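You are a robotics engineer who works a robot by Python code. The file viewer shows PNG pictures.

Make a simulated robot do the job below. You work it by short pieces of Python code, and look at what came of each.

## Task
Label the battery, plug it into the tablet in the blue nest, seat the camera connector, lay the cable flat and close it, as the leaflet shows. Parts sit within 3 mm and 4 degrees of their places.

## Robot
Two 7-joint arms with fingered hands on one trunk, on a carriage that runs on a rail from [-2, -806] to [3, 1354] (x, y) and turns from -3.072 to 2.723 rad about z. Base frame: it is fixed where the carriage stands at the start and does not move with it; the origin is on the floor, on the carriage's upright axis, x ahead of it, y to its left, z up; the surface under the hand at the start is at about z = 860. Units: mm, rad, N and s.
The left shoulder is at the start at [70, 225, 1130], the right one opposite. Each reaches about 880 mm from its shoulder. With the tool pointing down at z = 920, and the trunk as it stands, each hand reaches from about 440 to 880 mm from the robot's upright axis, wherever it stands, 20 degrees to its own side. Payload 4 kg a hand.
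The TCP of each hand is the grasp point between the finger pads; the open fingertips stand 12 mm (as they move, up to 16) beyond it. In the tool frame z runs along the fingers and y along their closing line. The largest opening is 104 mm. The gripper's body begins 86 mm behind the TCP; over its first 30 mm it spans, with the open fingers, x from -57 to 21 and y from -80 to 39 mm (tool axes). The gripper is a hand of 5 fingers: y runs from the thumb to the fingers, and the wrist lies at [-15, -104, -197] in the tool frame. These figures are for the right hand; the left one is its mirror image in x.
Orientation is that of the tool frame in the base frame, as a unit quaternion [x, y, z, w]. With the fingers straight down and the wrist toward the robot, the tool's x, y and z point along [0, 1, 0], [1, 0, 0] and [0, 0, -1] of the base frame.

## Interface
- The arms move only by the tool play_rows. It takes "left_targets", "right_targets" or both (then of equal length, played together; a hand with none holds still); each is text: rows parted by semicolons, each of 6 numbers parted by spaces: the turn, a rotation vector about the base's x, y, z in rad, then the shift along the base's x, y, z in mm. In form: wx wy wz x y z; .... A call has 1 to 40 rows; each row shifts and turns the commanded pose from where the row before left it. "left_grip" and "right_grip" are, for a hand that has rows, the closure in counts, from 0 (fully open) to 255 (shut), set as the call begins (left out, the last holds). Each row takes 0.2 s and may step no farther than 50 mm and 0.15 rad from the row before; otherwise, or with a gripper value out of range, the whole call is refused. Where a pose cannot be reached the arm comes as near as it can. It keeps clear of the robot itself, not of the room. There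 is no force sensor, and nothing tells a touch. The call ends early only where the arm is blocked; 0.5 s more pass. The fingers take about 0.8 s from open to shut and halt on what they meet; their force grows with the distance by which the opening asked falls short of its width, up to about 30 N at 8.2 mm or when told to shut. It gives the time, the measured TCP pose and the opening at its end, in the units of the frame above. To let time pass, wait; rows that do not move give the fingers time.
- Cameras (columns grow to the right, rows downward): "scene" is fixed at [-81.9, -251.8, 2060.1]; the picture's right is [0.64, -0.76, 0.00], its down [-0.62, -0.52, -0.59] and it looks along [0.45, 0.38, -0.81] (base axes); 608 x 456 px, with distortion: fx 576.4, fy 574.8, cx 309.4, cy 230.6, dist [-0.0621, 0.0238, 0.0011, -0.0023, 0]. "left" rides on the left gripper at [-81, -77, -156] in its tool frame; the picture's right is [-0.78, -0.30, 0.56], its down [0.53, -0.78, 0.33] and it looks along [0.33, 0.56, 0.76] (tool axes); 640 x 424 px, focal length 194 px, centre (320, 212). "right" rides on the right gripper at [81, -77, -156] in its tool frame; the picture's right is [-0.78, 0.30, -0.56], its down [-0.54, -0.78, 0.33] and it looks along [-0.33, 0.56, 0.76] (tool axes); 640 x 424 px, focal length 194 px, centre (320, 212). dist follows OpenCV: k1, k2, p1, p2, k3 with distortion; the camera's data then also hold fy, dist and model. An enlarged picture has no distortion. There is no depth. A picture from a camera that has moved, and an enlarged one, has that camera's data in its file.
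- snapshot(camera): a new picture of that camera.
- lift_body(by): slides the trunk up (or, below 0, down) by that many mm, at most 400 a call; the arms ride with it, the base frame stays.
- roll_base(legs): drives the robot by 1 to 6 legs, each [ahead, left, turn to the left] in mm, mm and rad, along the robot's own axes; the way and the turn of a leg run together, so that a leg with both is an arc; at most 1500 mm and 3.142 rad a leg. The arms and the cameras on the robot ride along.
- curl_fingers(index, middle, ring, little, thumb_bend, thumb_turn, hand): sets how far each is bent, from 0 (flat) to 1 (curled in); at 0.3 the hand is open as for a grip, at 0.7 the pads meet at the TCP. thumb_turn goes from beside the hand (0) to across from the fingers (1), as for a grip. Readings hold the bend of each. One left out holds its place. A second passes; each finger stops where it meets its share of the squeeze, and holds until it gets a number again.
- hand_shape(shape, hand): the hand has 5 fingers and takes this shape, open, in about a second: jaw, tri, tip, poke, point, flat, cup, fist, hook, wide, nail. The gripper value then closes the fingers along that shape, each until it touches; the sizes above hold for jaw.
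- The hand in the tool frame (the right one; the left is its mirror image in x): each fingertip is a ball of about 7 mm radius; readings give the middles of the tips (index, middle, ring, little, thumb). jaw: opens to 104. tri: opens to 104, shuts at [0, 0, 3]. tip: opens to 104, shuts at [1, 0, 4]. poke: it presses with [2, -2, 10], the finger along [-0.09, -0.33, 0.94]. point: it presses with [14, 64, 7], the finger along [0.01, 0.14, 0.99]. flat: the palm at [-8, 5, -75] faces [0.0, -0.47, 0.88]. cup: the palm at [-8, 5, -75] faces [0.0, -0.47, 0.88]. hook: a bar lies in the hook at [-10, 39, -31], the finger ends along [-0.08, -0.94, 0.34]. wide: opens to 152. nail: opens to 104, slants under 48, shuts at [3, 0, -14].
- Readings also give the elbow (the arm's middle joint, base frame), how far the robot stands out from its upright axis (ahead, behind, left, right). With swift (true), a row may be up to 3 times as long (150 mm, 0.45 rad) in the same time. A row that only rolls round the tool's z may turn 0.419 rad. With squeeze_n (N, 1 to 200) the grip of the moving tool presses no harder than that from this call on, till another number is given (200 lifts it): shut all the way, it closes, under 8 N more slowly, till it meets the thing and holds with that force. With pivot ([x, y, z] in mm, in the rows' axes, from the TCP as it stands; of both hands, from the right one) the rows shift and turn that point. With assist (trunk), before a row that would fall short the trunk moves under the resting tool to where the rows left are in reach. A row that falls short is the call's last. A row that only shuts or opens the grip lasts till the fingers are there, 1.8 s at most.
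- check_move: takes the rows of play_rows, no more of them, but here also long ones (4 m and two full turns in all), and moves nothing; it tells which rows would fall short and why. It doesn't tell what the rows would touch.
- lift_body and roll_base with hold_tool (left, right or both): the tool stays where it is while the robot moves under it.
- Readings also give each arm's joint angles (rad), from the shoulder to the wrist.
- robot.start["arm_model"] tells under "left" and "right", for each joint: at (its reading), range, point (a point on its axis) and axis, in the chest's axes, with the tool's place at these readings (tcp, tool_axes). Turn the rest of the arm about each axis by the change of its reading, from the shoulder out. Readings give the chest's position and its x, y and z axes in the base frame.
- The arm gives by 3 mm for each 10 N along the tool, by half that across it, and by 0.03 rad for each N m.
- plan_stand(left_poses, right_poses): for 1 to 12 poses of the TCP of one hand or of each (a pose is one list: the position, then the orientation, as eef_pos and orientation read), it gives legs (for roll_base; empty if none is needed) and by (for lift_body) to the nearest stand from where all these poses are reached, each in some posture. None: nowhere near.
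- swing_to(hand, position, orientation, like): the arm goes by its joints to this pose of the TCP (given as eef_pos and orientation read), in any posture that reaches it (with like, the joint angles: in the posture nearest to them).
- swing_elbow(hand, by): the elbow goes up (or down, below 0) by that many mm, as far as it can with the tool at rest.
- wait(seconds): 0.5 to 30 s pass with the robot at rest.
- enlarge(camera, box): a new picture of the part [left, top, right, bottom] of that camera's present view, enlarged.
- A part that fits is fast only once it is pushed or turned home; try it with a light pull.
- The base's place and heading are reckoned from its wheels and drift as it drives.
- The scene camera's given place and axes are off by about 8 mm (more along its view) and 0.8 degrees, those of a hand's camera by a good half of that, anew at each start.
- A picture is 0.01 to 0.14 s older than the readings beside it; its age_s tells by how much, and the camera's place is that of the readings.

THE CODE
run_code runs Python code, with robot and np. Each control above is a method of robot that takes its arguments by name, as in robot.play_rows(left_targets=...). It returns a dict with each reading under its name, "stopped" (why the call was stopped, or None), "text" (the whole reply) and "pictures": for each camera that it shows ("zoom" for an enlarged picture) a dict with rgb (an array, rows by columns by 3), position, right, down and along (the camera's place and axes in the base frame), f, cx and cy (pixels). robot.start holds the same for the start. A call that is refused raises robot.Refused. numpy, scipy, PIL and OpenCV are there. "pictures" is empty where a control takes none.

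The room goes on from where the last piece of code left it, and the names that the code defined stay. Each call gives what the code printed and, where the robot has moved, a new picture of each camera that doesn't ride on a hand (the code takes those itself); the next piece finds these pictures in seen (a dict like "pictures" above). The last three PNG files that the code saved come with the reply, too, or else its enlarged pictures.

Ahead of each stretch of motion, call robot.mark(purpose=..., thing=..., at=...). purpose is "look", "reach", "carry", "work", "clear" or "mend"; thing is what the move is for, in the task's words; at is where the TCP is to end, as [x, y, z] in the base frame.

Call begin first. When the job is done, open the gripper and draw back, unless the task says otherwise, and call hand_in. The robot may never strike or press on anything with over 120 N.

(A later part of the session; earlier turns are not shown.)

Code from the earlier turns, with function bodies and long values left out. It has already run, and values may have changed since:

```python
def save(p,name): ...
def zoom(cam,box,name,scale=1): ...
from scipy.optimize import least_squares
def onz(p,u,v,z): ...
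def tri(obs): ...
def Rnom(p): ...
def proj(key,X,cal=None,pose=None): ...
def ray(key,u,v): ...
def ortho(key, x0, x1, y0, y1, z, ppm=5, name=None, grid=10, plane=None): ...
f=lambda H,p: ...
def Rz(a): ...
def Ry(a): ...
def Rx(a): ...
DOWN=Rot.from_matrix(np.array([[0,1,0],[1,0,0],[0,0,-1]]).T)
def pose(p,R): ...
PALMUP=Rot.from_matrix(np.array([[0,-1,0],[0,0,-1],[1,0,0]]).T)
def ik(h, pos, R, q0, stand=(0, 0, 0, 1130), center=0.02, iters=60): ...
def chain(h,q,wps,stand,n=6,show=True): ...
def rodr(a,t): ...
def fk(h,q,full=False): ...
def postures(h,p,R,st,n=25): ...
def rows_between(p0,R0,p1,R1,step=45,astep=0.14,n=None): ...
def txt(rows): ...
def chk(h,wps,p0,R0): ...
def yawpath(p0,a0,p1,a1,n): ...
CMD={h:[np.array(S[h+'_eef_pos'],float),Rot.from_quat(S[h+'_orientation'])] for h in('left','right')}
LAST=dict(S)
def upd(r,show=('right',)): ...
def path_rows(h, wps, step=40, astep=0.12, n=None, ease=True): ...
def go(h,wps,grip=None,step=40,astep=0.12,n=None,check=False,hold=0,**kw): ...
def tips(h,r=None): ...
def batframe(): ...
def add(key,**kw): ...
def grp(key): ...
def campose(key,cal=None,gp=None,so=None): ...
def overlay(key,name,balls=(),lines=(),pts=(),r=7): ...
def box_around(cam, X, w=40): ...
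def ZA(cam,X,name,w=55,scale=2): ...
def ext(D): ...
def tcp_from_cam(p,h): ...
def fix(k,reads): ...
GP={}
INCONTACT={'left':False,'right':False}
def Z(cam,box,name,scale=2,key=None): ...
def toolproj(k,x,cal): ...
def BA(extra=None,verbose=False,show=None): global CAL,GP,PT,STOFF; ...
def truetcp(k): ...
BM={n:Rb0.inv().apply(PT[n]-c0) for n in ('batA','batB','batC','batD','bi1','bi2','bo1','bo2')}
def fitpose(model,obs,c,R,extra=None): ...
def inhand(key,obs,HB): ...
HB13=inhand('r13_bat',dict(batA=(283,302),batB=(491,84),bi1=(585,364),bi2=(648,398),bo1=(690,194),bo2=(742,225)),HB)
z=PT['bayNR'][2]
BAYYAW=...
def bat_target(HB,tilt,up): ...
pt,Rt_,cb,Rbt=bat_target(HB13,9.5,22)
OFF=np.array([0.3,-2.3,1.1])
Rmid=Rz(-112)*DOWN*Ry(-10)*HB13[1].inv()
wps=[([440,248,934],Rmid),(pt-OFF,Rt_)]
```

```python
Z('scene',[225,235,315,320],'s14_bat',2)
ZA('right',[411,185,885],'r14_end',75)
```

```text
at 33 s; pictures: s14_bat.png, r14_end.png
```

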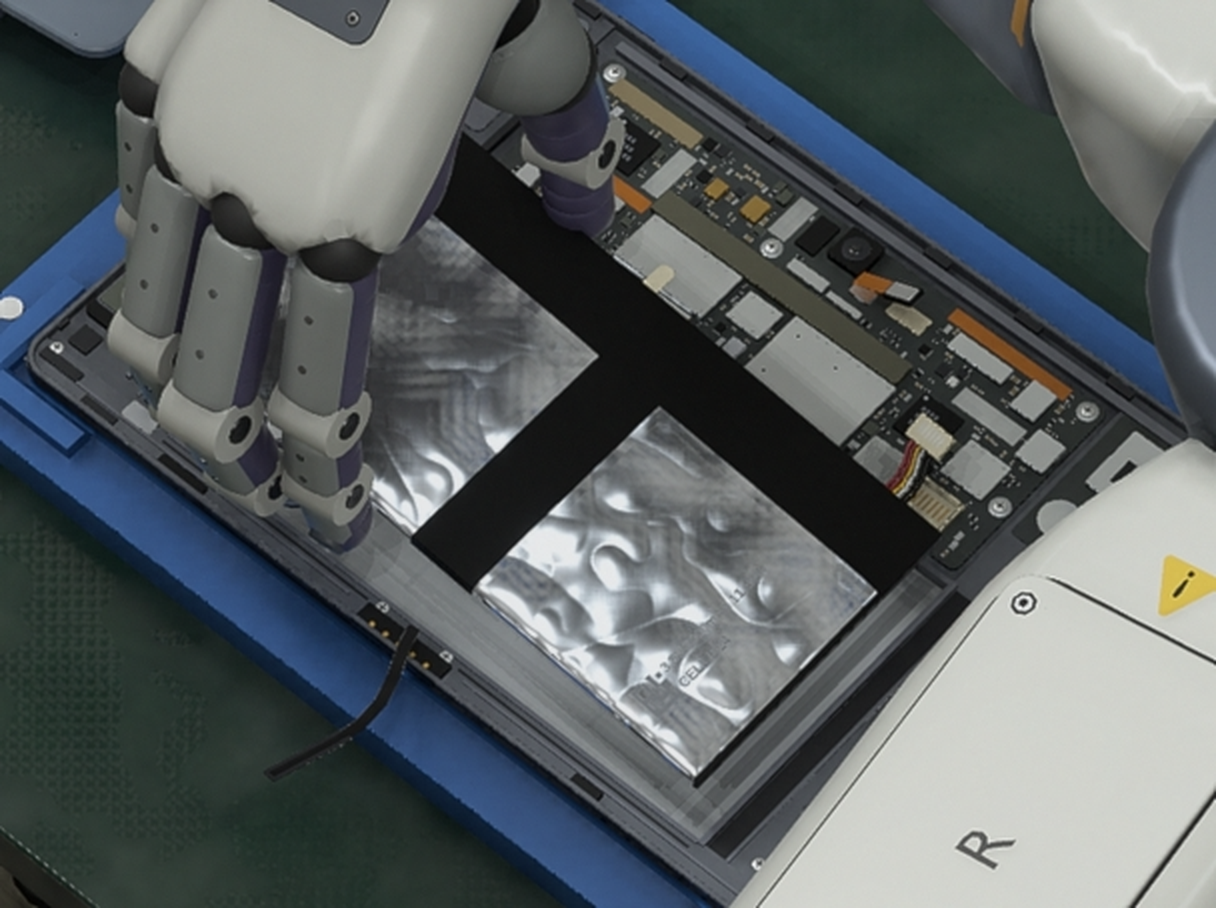

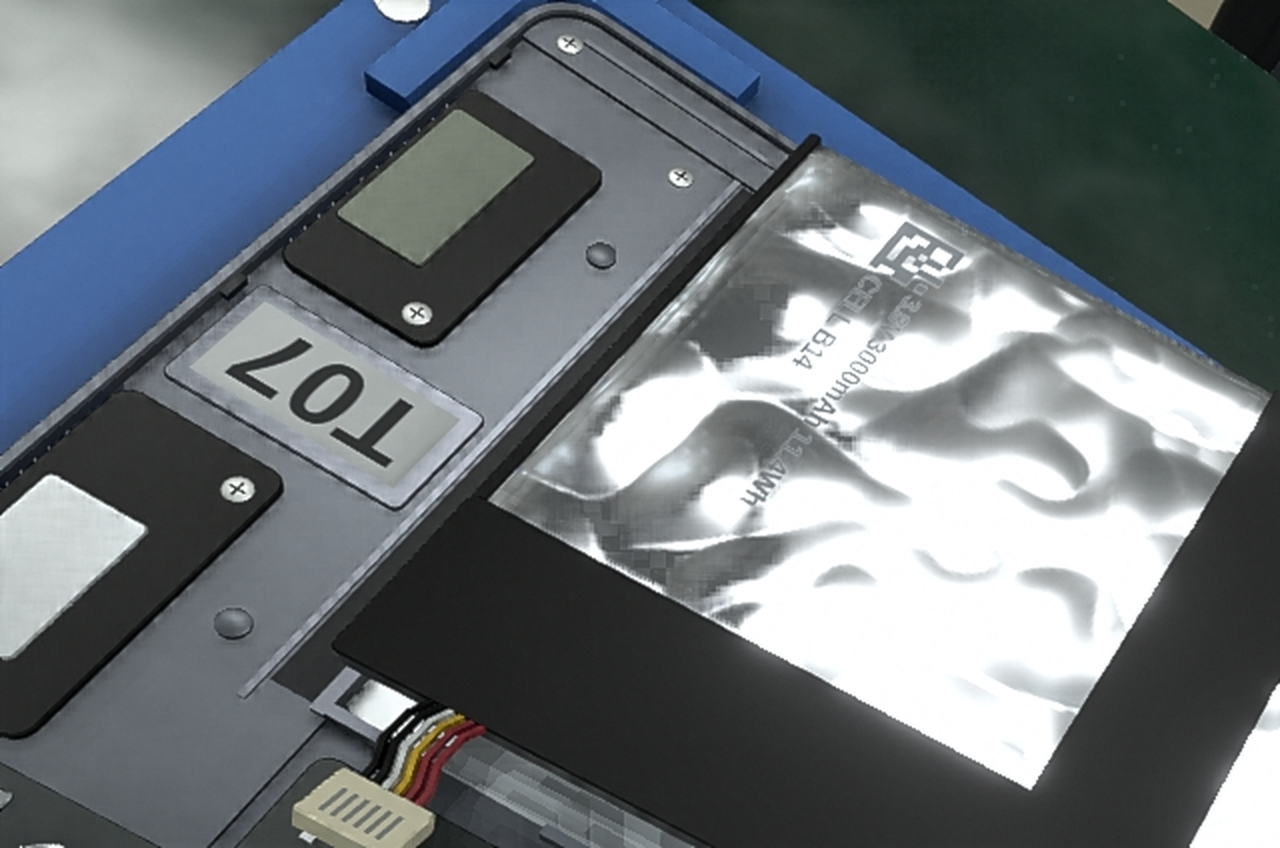

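```python
add('r14_bat',nNR=(355,58),b1=(172,547),b2=(278,424),b3=(446,433),b4=(528,645),b5=(695,792),sp2=(290,251),sp1=(361,181),camCon=(388,614),camLens=(448,664),sock=(350,414),cabTip=(778,92))
add('r14_end',scNR=(570,44),scb=(680,177),sp1=(417,313),sp2=(237,489),bayFR=(331,706))
add('s_t2',bayFR=(1172,542))
add('s14_bat',b5=(614,73),b4=(771,247),b1=(1087,411),b2=(999,507),scNL=(57,347),cabTip=(268,773))
BA(show=['bay','cam','sock','cab'])
o=[('r14_end','batA',331,644),('r14_end','batB',813,131),('r14_end','bi1',1032,790),('r14_end','bo1',1273,393),('r14_bat','bi2',664,400),('r14_bat','bo2',751,241),('r14_bat','bi1',608,373),
('s14_bat','batA',940,533),('s14_bat','batB',697,779),('s14_bat','bi1',660,406),('s14_bat','bi2',599,355),('s14_bat','bo1',473,588),('s14_bat','bo2',410,536)]
t,Rt=truetcp('r14_bat')
c14,Rb14=fitpose(BM,o,t+Rt.apply(HB13[0]),Rt*HB13[1]);HB14=(Rt.inv().apply(c14-t),Rt.inv()*Rb14)
print(HB14[0],np.degrees(HB14[1].as_rotvec()),t,t-CMD['right'][0]);print(c14+Rb14.apply([BM['bat'+k] for k in 'ABCD']))
print('tips',Rt.apply(LAST['right_fingertips'])+t,Rb14.inv().apply(Rt.apply(LAST['right_fingertips'])+t-c14))
for k,n,u,v in o:
    if k[0]=='s':
        for k2,n2,u2,v2 in o:
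            if n2==n and k2[0]=='r': print(n,tri([(k,u,v),(k2,u2,v2)]))
```

```text
cost 90.6 616 stands {0: array([ 1.14, -0.02, -0.  ])}
scene [-0.01  1.3  -0.42] [0.89 3.14 4.6 ]
left [-0.   -0.08  0.29] [ 1.48  1.57 -5.05]
right [ 0.21 -0.11 -0.09] [ 0.02  4.26 -1.46]
cabTip [310.13 244.73 912.65] sd [0.73 0.75 1.14] px [0.8, 2.5, 1.4, 2.0]
cabMid [335.39 245.08 896.96] sd [0.7  0.73 1.31] px [0.1, 0.1]
cabMid2 [347.45 248.67 890.21] sd [0.7  0.72 1.34] px [0.2, 0.2]
cabRoot [367.42 260.01 880.07] sd [0.7  0.71 1.41] px [0.6, 1.0]
camCon [501.92 233.34 885.2 ] sd [0.6  0.64 1.24] px [1.3, 0.7, 0.9, 1.0]
camSock [502.3  232.04 874.41] sd [0.76 0.85 1.64] px [0.1, 0.2]
camLens [506.49 252.06 878.39] sd [0.63 0.66 1.3 ] px [1.3, 1.4, 0.9, 1.4]
sock [467.   195.68 876.28] sd [0.6  0.64 1.19] px [0.8, 1.1, 1.4, 0.8]
bayFL [453.16 336.81 875.32] sd [0.65 0.64 1.37] px [0.3, 1.3]
bayNR [370.18 178.77 877.97] sd [0.64 0.69 1.11] px [0.8, 4.8]
bayFR [453.1  178.81 877.39] sd [0.59 0.64 1.15] px [0.9, 2.7]
px [1.6 1.  1.  2.2 1.4 0.2 3.1 0.6 1.3 2.7 2.7 3.3 3. ]
[29.43  3.8   8.62] [ -2.98 -15.09   3.87] [413.53 287.81 916.58] [ 0.54 -1.01  0.87]
[[452.18 180.62 899.26]
 [372.06 180.27 900.23]
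 [371.95 333.88 923.21]
 [452.   334.84 922.34]]
tips [[367.9  278.11 910.62]
 [369.8  294.76 909.53]
 [370.34 311.45 912.2 ]
 [366.06 329.41 922.45]
 [457.42 290.7  915.36]] [[-20.43  44.08   4.25]
 [-36.73  42.12   7.77]
 [-53.63  41.57   7.59]
 [-72.92  45.92   0.17]
 [-33.5  -45.41   0.31]]
batA (array([452.19, 180.62, 899.15]), array([0.12, 0.12]))
batB (array([372.04, 180.45, 900.36]), array([0.06, 0.06]))
bi1 (array([432.2 , 244.66, 909.22]), array([0.28, 0.28]))
bi1 (array([432.32, 245.17, 908.75]), array([0.6, 0.6]))
bi2 (array([431.84, 261.91, 912.72]), array([0.11, 0.11]))
bo1 (array([371.95, 244.31, 909.41]), array([0.05, 0.05]))
bo2 (array([371.68, 262.2 , 911.89]), array([0.02, 0.02]))
at 33 s; pictures: none, as the robot has not moved
```

```python
p=CMD['right'][0]+[-0.4,-0.9,-21.6]
r=go('right',[(p,CMD['right'][1])],step=6)
INCONTACT['right']=True
Z('scene',[225,235,315,320],'s15_bat',2)
ZA('right',[411,185,877],'r15_end',75)
```

```text
right t 34.8 pos [412.2 286.7 895.8] err [-0.39 -1.22  1.69] rerr deg [0.2  0.03 0.03] gap 77.4 
  q [ 1.67  0.01 -1.81  1.36 -0.89  1.66  1.26] bend [0.39, 0.42, 0.44, 0.43, 0.41, 0.99] 
  tips [[6.0, 46.4, 4.8], [-10.5, 43.4, 4.1], [-26.7, 41.6, -0.4], [-43.1, 43.0, -13.2], [-0.6, -43.9, 2.2]]
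at 35 s; pictures: scene, s15_bat.png, r15_end.png
```

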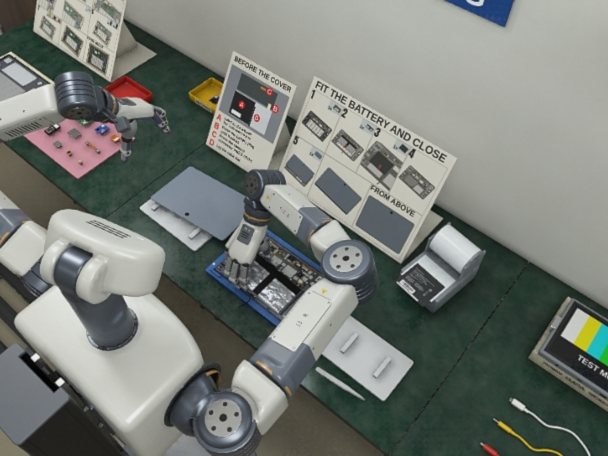

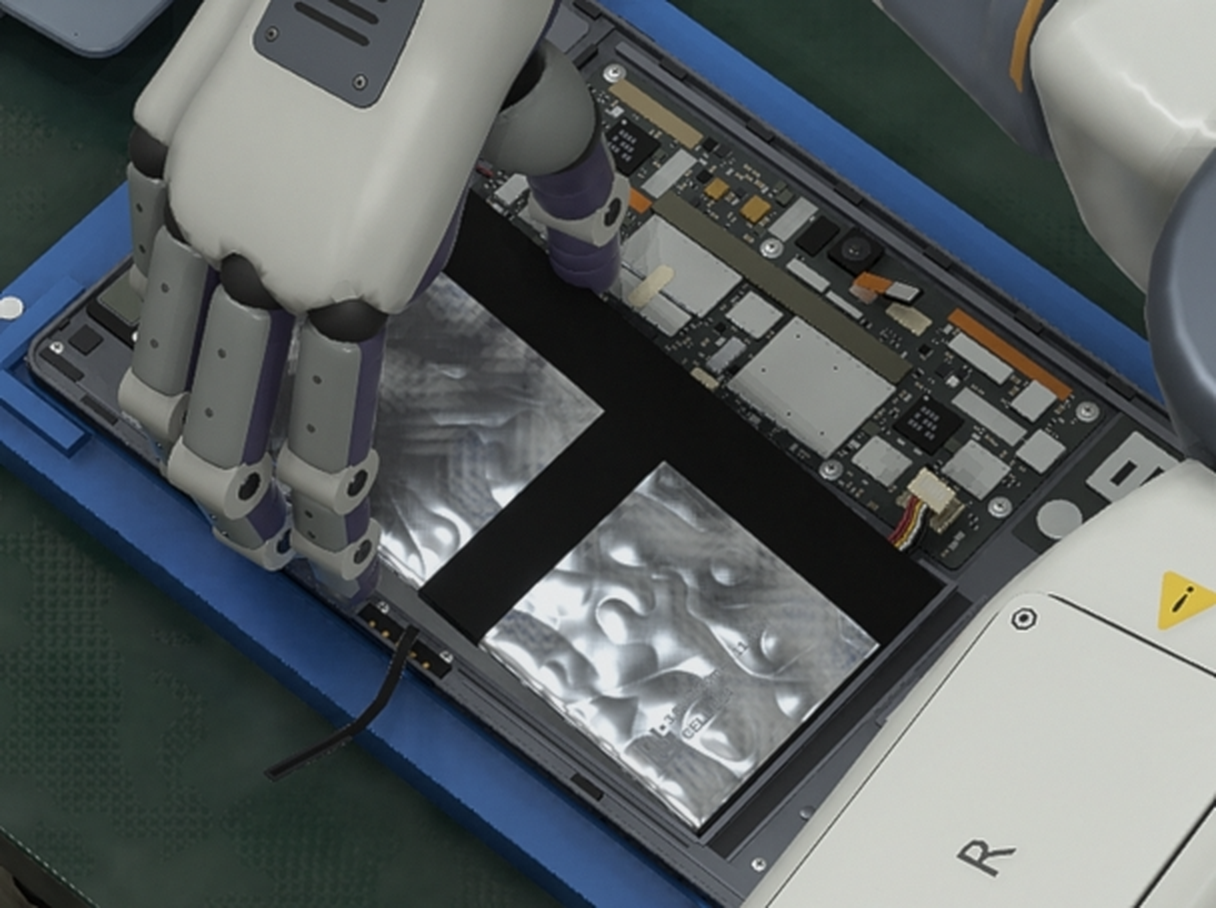

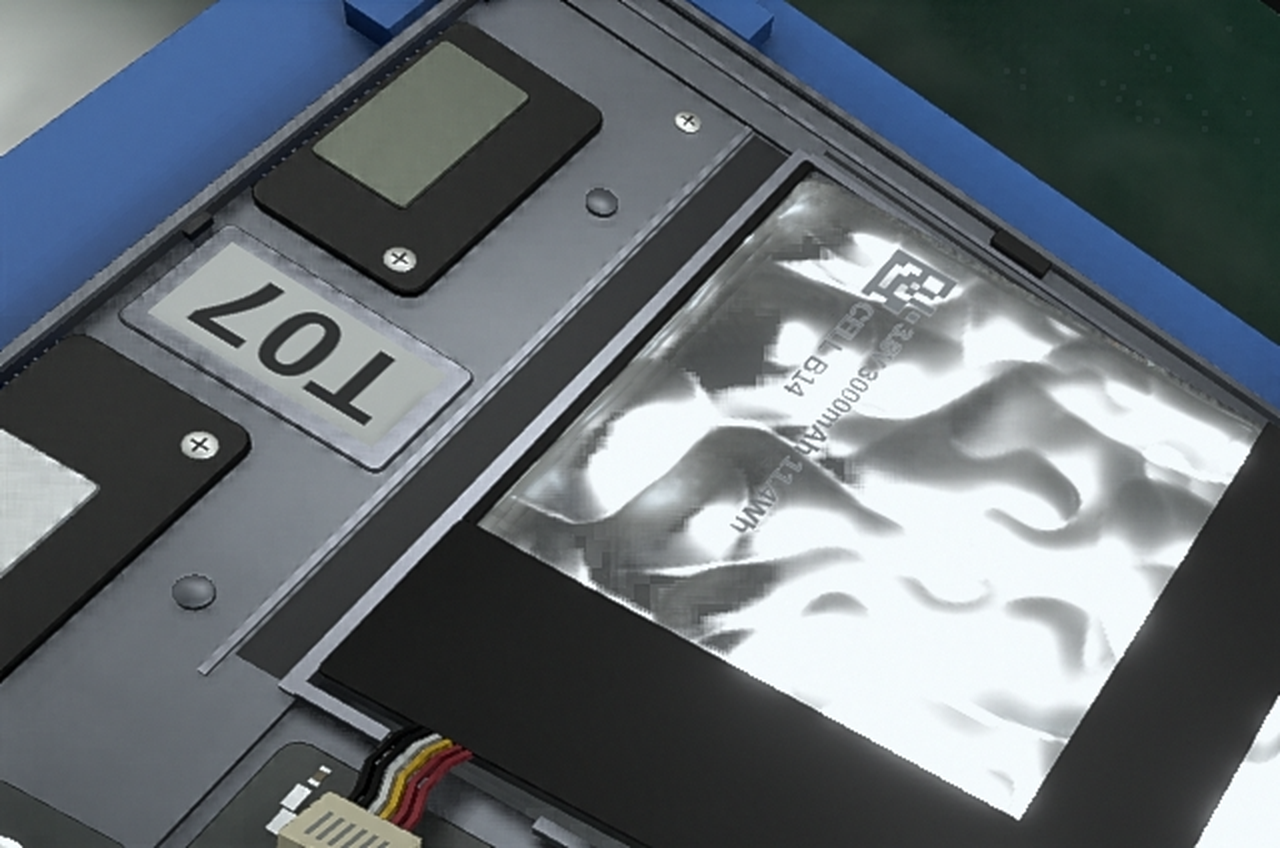

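```python
robot.mark(purpose='clear',thing='battery',at=[413,288,935])
r=go('right',[(CMD['right'][0],CMD['right'][1])],grip=10,n=1)
INCONTACT['right']=False
Z('scene',[225,235,315,320],'s16_bat',2)
Z('right',[150,130,410,380],'r16_bat',2)
```

```text
right t 36.1 pos [412.4 286.3 895.4] err [-0.19 -1.62  1.29] rerr deg [0.12 0.11 0.03] gap 100.1 
  q [ 1.67  0.01 -1.81  1.36 -0.89  1.66  1.26] bend [0.32, 0.31, 0.32, 0.31, 0.31, 0.97] 
  tips [[6.0, 55.5, 3.1], [-10.9, 57.6, 3.5], [-26.4, 58.0, 1.0], [-43.4, 55.7, -18.9], [0.1, -58.6, 1.2]]
at 36 s; pictures: scene, s16_bat.png, r16_bat.png
```

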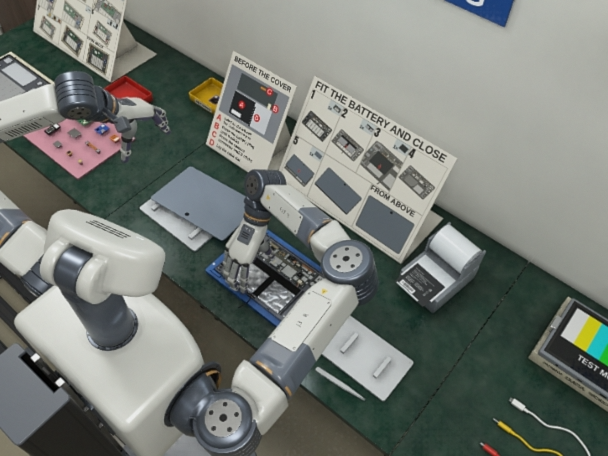

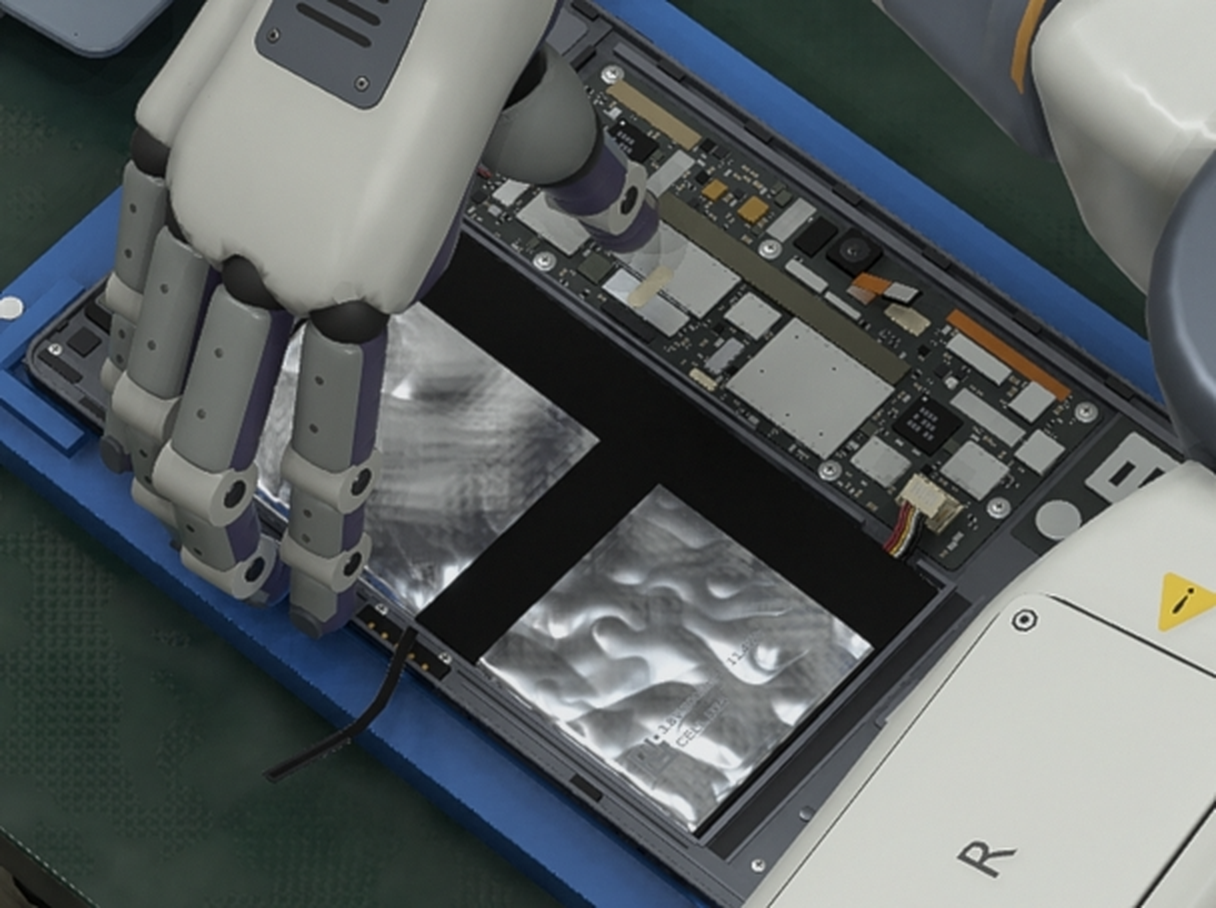

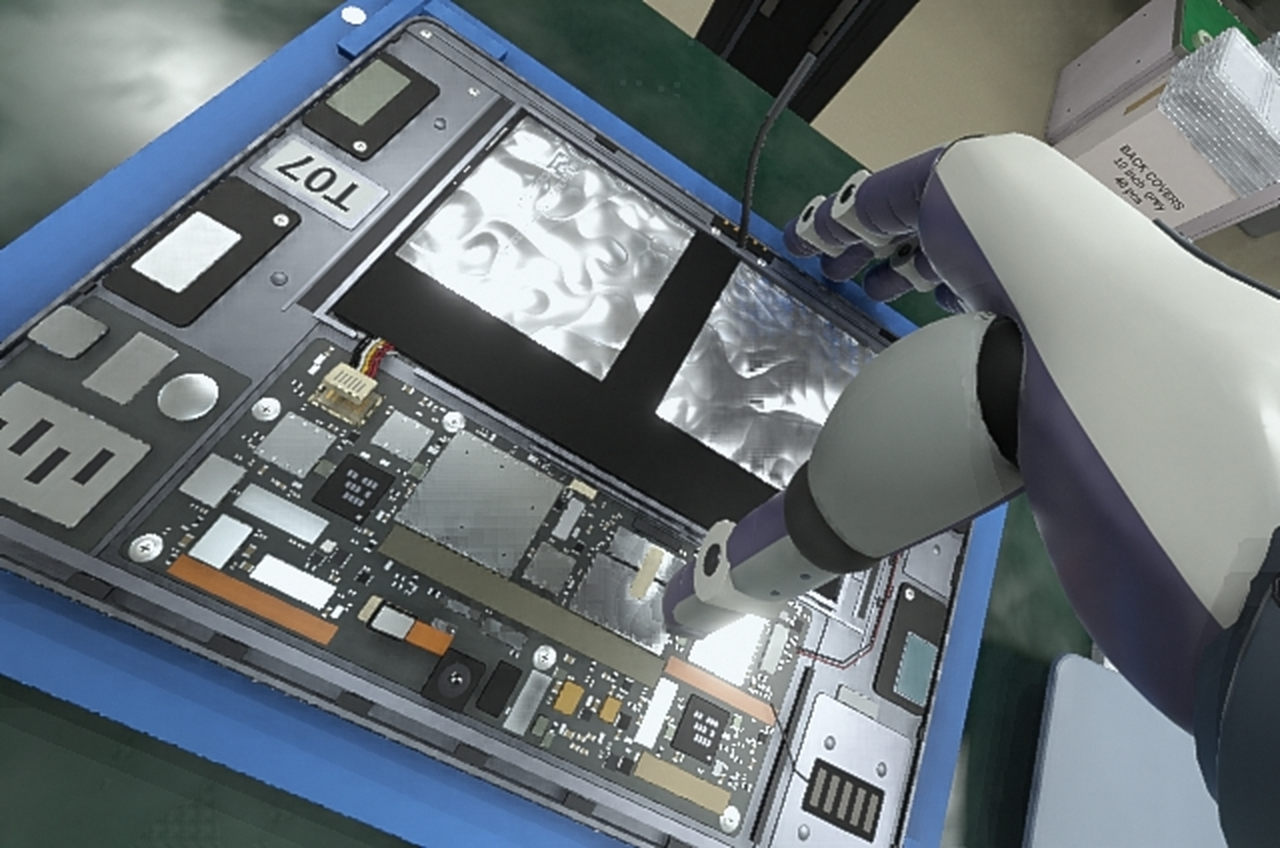

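```python
def pnp(key,obs,shift=np.zeros(3)):
    # refine one picture's pose from known points
    g=grp(key);X=np.array([PT[n]+(0 if n[0]=='n' else shift) for n in obs]);U=np.array(list(obs.values()),float)
    def f(x): return np.r_[(proj(key,X,pose=campose(key,gp={g:x}))-U).ravel()/1.2,x[:3]/0.002,x[3:]/1.0]
    s=least_squares(f,np.zeros(6),loss='soft_l1',f_scale=2);GP[g]=s.x;print(key,'pnp px',np.linalg.norm(s.fun[:2*len(X)].reshape(-1,2)*1.2,axis=1).round(1),s.x[3:])
sc=dict(b5=(612,74),b4=(770,248),b1=(1086,412),b2=(998,508),scNL=(55,349),scb=(758,865),b3=(829,470),b6=(544,261))
for n,uv in sc.items(): print(n,onz('s16_bat',*uv,PT[n][2])-PT[n])
SH=np.mean([onz('s16_bat',*uv,PT[n][2])-PT[n] for n,uv in sc.items()],0)
pnp('r16_bat',dict(nNR=(353,15),scNR=(427,34),scb=(474,91),sp1=(359,146),sp2=(281,220),b1=(145,547),b2=(266,409),b3=(454,422),b4=(544,657),b5=(730,819),sp3=(909,594)),SH)
for n,a,b in (('bi1',(659,484),(602,380)),('bi2',(601,440),(655,412)),('bo1',(477,663),(698,229)),('bo2',(415,616),(741,260)),('B',(693,834),(526,109)),('A',(937,594),(330,312)),('plug',(925,493),(350,380)),('cam',(902,292),(392,620))):
    print(n,tri([('s16_bat',*a),('r16_bat',*b)]))
ZA('right',PT['sock'],'r16_plug',40);ZA('scene',PT['sock'],'s16_plug',16);ZA('right',PT['camCon'],'r16_cam',40)
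```

```text
b5 [-0.55  0.2  -0.  ]
b4 [-0.25  0.12  0.  ]
b1 [-0.24  0.08  0.  ]
b2 [-0.41 -0.03  0.  ]
scNL [-0.68 -0.04  0.  ]
scb [-0.43 -0.07 -0.  ]
b3 [-0.47  0.09  0.  ]
b6 [-0.58  0.26  0.  ]
r16_bat pnp px [0.6 0.7 0.3 1.1 0.2 0.1 0.6 0.8 0.2 0.8 0.5] [0.3  0.02 0.2 ]
bi1 (array([430.93, 244.73, 877.78]), array([0.14, 0.14]))
bi2 (array([431.04, 262.29, 877.87]), array([0.22, 0.22]))
bo1 (array([370.97, 244.98, 878.01]), array([0.56, 0.56]))
bo2 (array([371.11, 263.1 , 877.53]), array([0.14, 0.14]))
B (array([369.97, 180.59, 878.62]), array([0.11, 0.11]))
A (array([450.62, 179.56, 876.09]), array([0.32, 0.32]))
plug (array([463.91, 195.15, 885.51]), array([0.26, 0.26]))
cam (array([500.96, 233.25, 885.69]), array([0.19, 0.19]))
at 36 s; pictures: r16_plug.png, s16_plug.png, r16_cam.png
```

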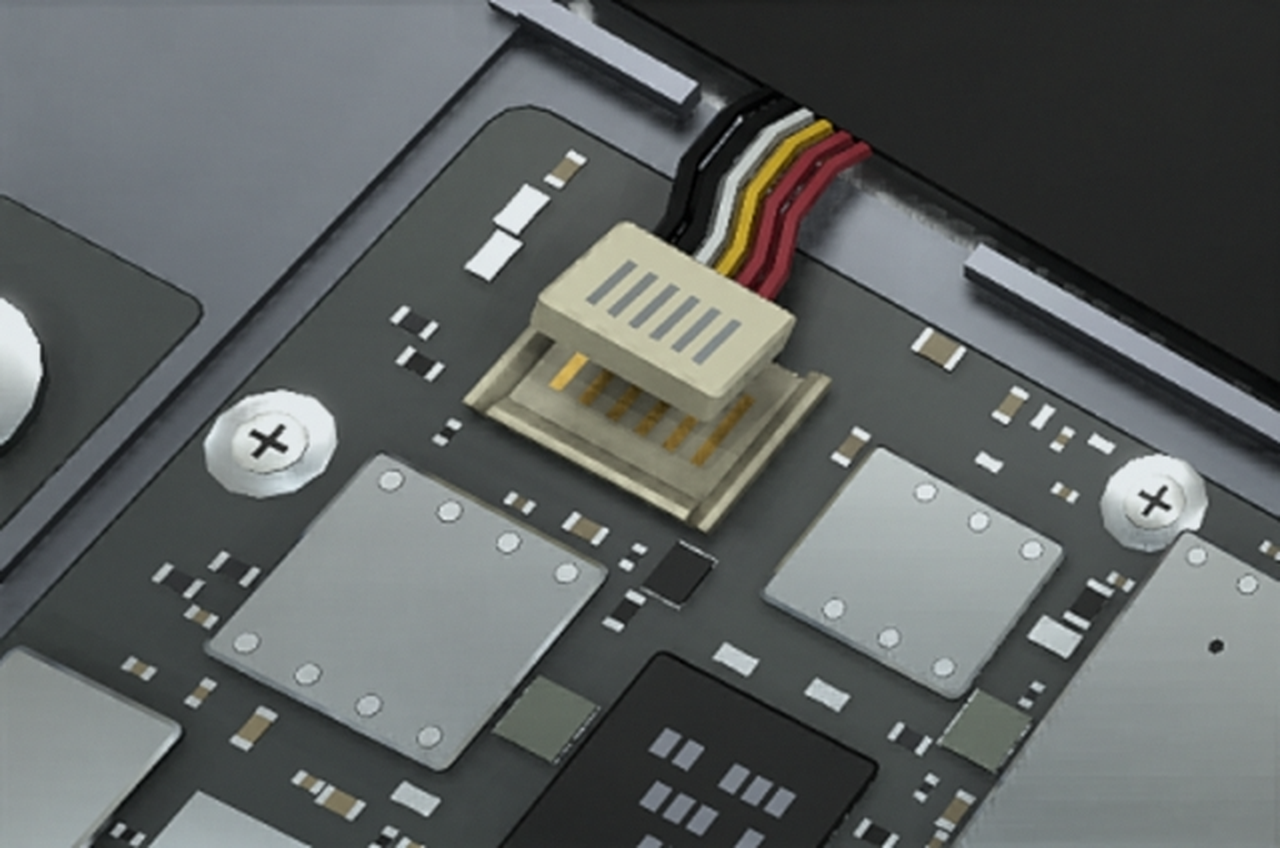

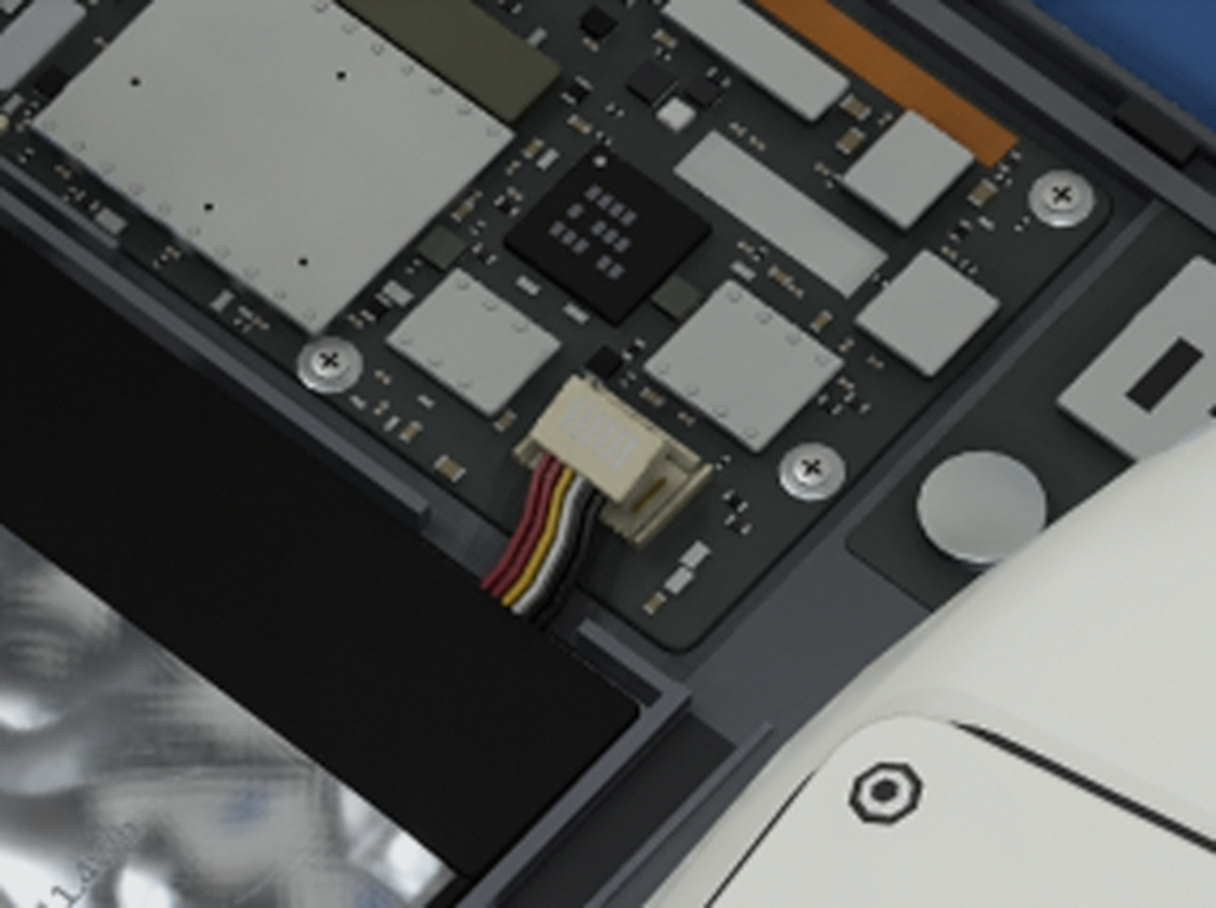

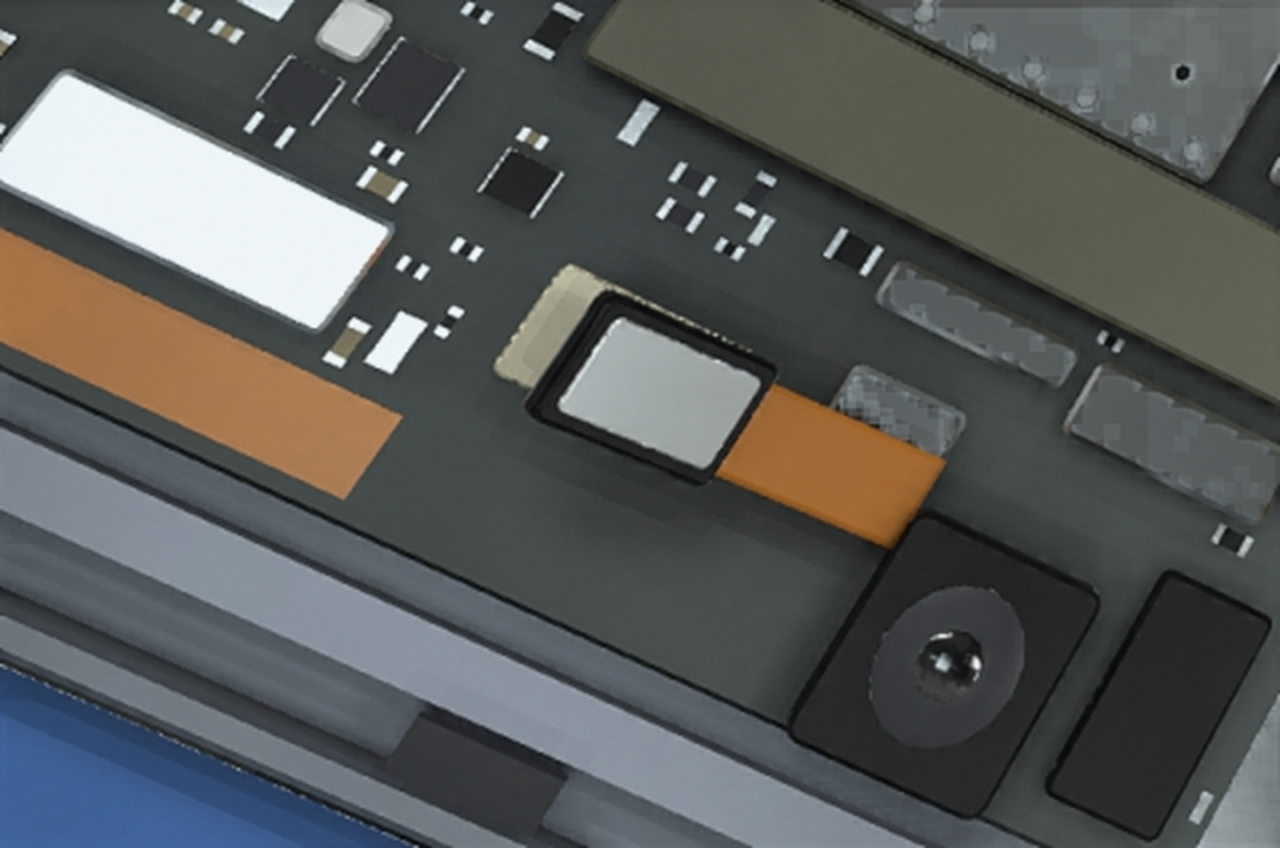

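```python
for n in list(PT):
    if n.startswith(('sc','sp','b1','b2','b3','b4','b5','b6','bay','cab','cam','sock')): PT[n]=PT[n]+SH
L={k:PT['lab'+k] for k in('NL','NR','FL','FR')};print(L)
def labframe(L):
    c=sum(L.values())/4;ez=L['FL']+L['FR']-L['NL']-L['NR'];ez[2]=0;ez/=np.linalg.norm(ez)
    ex=L['NR']+L['FR']-L['NL']-L['FL'];ex[2]=0;ex/=np.linalg.norm(ex)
    return c,np.degrees(np.arctan2(ez[1],ez[0])),np.degrees(np.arctan2(ex[0],-ex[1]))
print(labframe(L),np.linalg.norm(L['FL']-L['NL']),np.linalg.norm(L['FR']-L['NR']),np.linalg.norm(L['FR']-L['FL']),np.linalg.norm(L['NR']-L['NL']))
lc,ly,ly2=labframe(L);ly=(ly+ly2)/2
Rl=Rz(ly)*PALMUP;pinch=lc+Rl.apply([0,0,-38.2+8.5-3.5]);print(pinch)
prel=pinch+Rl.apply([0,0,-32])
p0,R0=CMD['right']
wps=[(p0+[0,0,35],R0),([440,200,985],Rz(-4)*Ry(62)*PALMUP),([505,40,965],Rz(ly)*Ry(22)*PALMUP),(prel+[0,0,2],Rz(ly)*Ry(3)*PALMUP)]
go('right',wps+[(pinch,Rl)],check=True,step=38,astep=0.125)
q,wo=chain('right',LAST['right_joint angles'],[(p0,R0)]+wps+[(pinch,Rl)],(0,241,0.005,1130));print(wo)
```

```text
{'NL': array([590.31,  15.64, 918.93]), 'NR': array([577.13, -71.36, 918.09]), 'FL': array([667.  ,   2.95, 919.36]), 'FR': array([653.19, -83.58, 918.94])}
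(array([621.91, -34.09, 918.83]), np.float64(-9.26177310911988), np.float64(-8.840202726849796)) 77.73730288627227 77.04590120155143 87.63013076918439 87.99232125357301
[589.12 -28.86 918.83]
15 rows: every row is in reach
right fingertips at the last pose, as now bent (base frame): [[591.0, -37.0, 864.0], [595.0, -20.0, 862.0], [594.0, -4.0, 862.0], [577.0, 15.0, 864.0], [591.0, -31.0, 978.0]]
   [412.59 287.92 929.11] q [ 1.77  0.   -1.85  1.36 -0.78  1.66  1.24] err 0.0 marg 0.35 elbow [ 405.   36. 1193.] wr [ 506.  333. 1127.]
   [440 200 985] q [ 1.98  0.39 -1.8   1.86 -1.07  1.42  1.45] err 0.0 marg 0.58 elbow [ 369.  -94. 1254.] wr [ 441.  215. 1208.]
   [505  40 965] q [ 1.85  0.88 -1.86  2.32 -2.03  1.43  1.66] err 0.0 marg 0.19 elbow [ 297. -231. 1189.] wr [ 365.   77. 1136.]
   [557.52 -23.83 920.83] q [ 1.4   1.06 -1.73  2.27 -2.72  1.33  1.6 ] err 0.0 marg 0.14 elbow [ 252. -270. 1096.] wr [ 371.   21. 1035.]
   [589.12 -28.86 918.83] q [ 1.27  1.04 -1.59  2.17 -2.79  1.29  1.53] err 0.0 marg 0.07 elbow [ 254. -266. 1074.] wr [ 397.   17. 1023.]
(np.float64(5.442466198680391e-13), np.float64(0.06870678646051553))
at 36 s; pictures: scene
```

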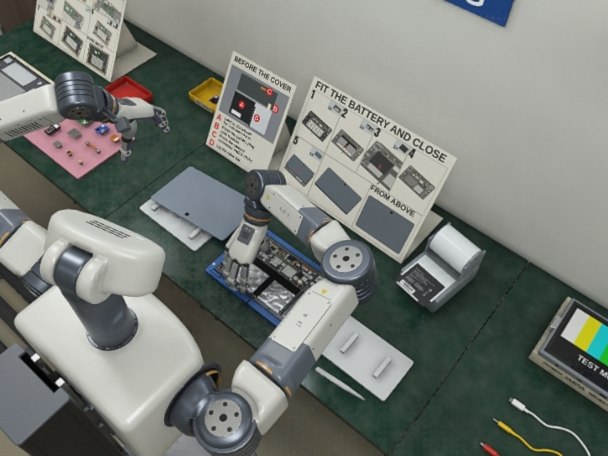

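```python
go('right',[(p0+[0,0,40],R0)],step=20)
robot.mark(purpose='reach',thing='label',at=[float(v) for v in pinch])
upd(robot.hand_shape(shape='tri',hand='right'),())
OFF=np.array([0.2,-1.2,1.1])
wps=[([440,200,985],Rz(-4)*Ry(62)*PALMUP),([505,40,965],Rz(ly)*Ry(24)*PALMUP),(prel+[0,0,5]-OFF,Rz(ly)*Ry(5)*PALMUP)]
r=go('right',wps,grip=175,step=35,astep=0.11,squeeze_n=200)
p=robot.snapshot(camera='right')['pictures']['right']
Z('right',[150,100,450,400],'r17',2)
Z('scene',[370,240,470,330],'s17',2)
```

```text
right t 37.1 pos [411.9 285.5 936.4] err [-0.69 -2.42  2.29] rerr deg [0.2  0.03 0.03] gap 101.5 
  q [ 1.72  0.03 -1.76  1.37 -0.84  1.71  1.29] bend [0.31, 0.31, 0.32, 0.31, 0.31, 0.97] 
  tips [[6.6, 57.1, 2.2], [-11.0, 57.3, 3.8], [-26.4, 58.0, 1.0], [-43.4, 55.7, -18.9], [0.1, -58.6, 1.2]]
right t 41.6 pos [557.2 -24.7 924.7] err [-0.12 -2.07  1.97] rerr deg [-0.06 -0.17 -0.02] gap 31.8 
  q [ 1.83  0.99 -2.17  2.27 -2.61  1.22  1.78] bend [0.57, 0.57, 0.95, 0.96, 0.58, 1.0] 
  tips [[8.7, 22.7, 4.2], [-9.0, 24.4, 4.4], [-25.3, -7.4, -55.2], [-37.5, -8.1, -62.4], [0.5, -23.8, 3.0]]
at 42 s; pictures: scene, r17.png, s17.png
```

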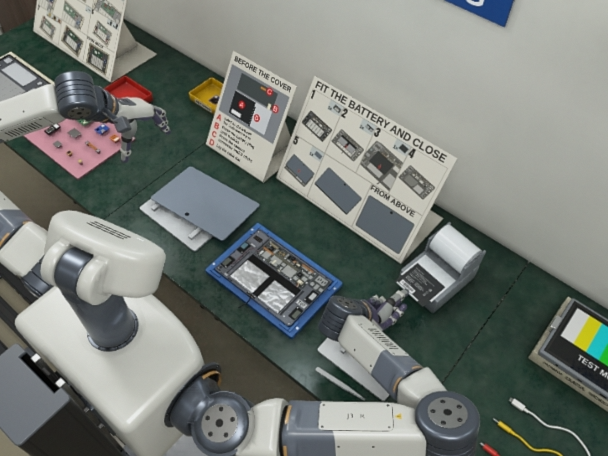

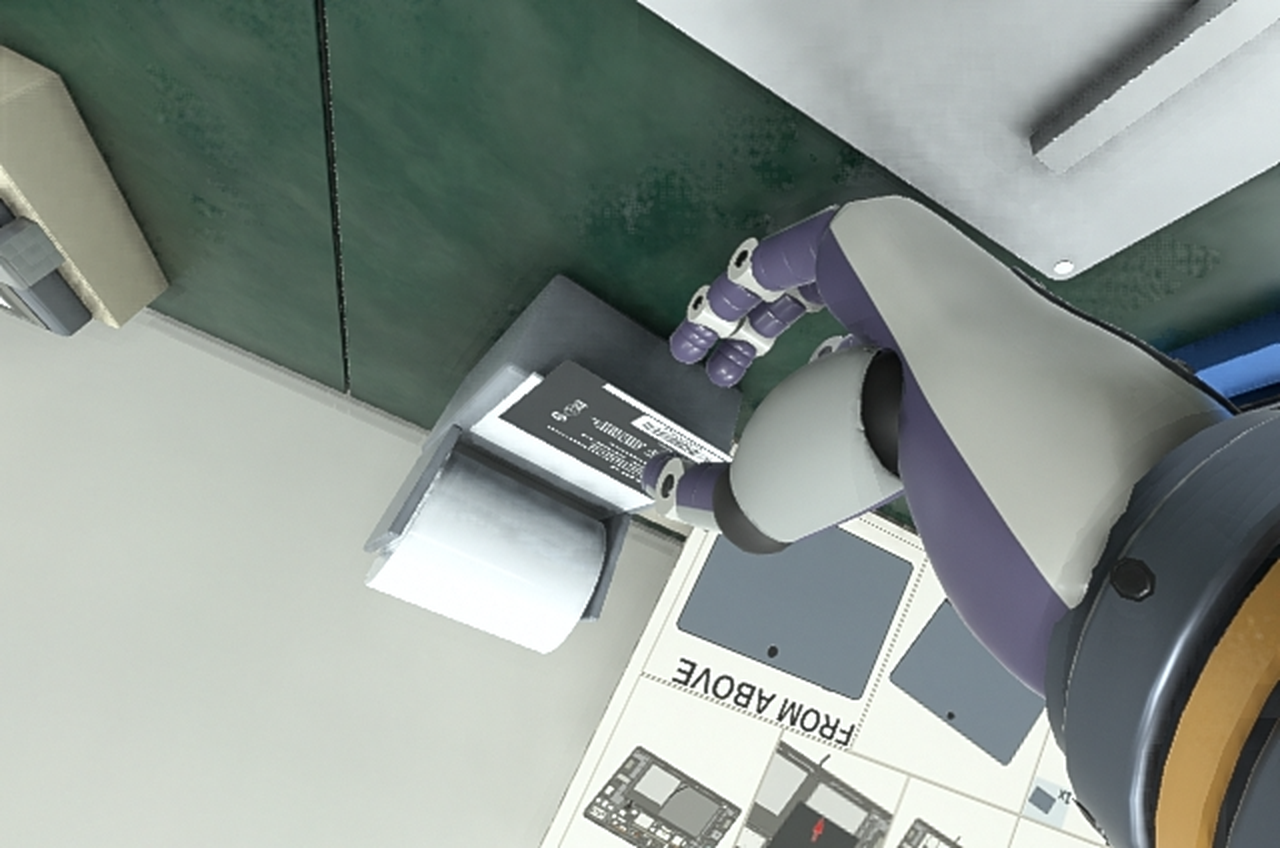

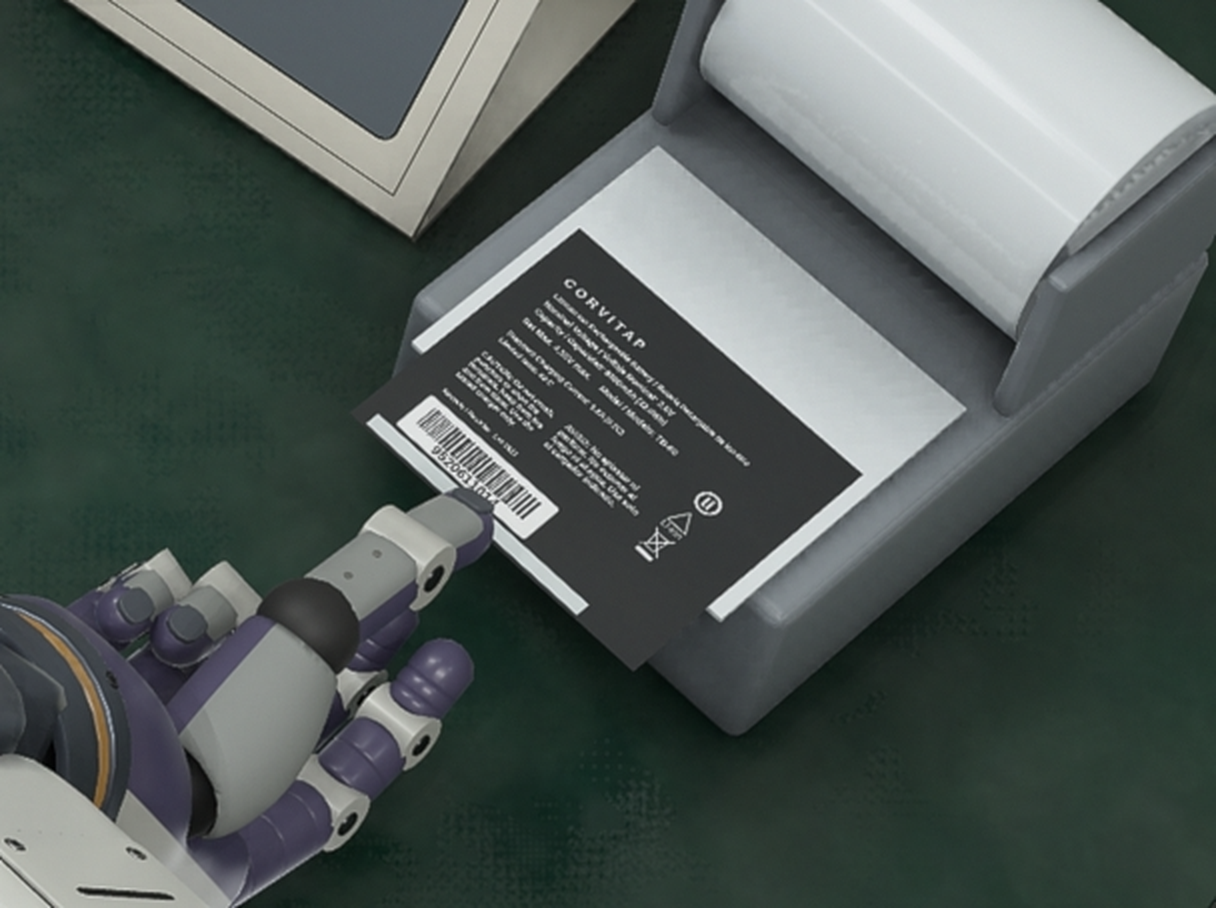

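```python
ZA('right',lc,'r17_lab',54)
Z('scene',[205,220,345,335],'s17_t',2)
Z('scene',[135,158,268,258],'s17_cov',2)
```

```text
at 42 s; pictures: r17_lab.png, s17_t.png, s17_cov.png
```

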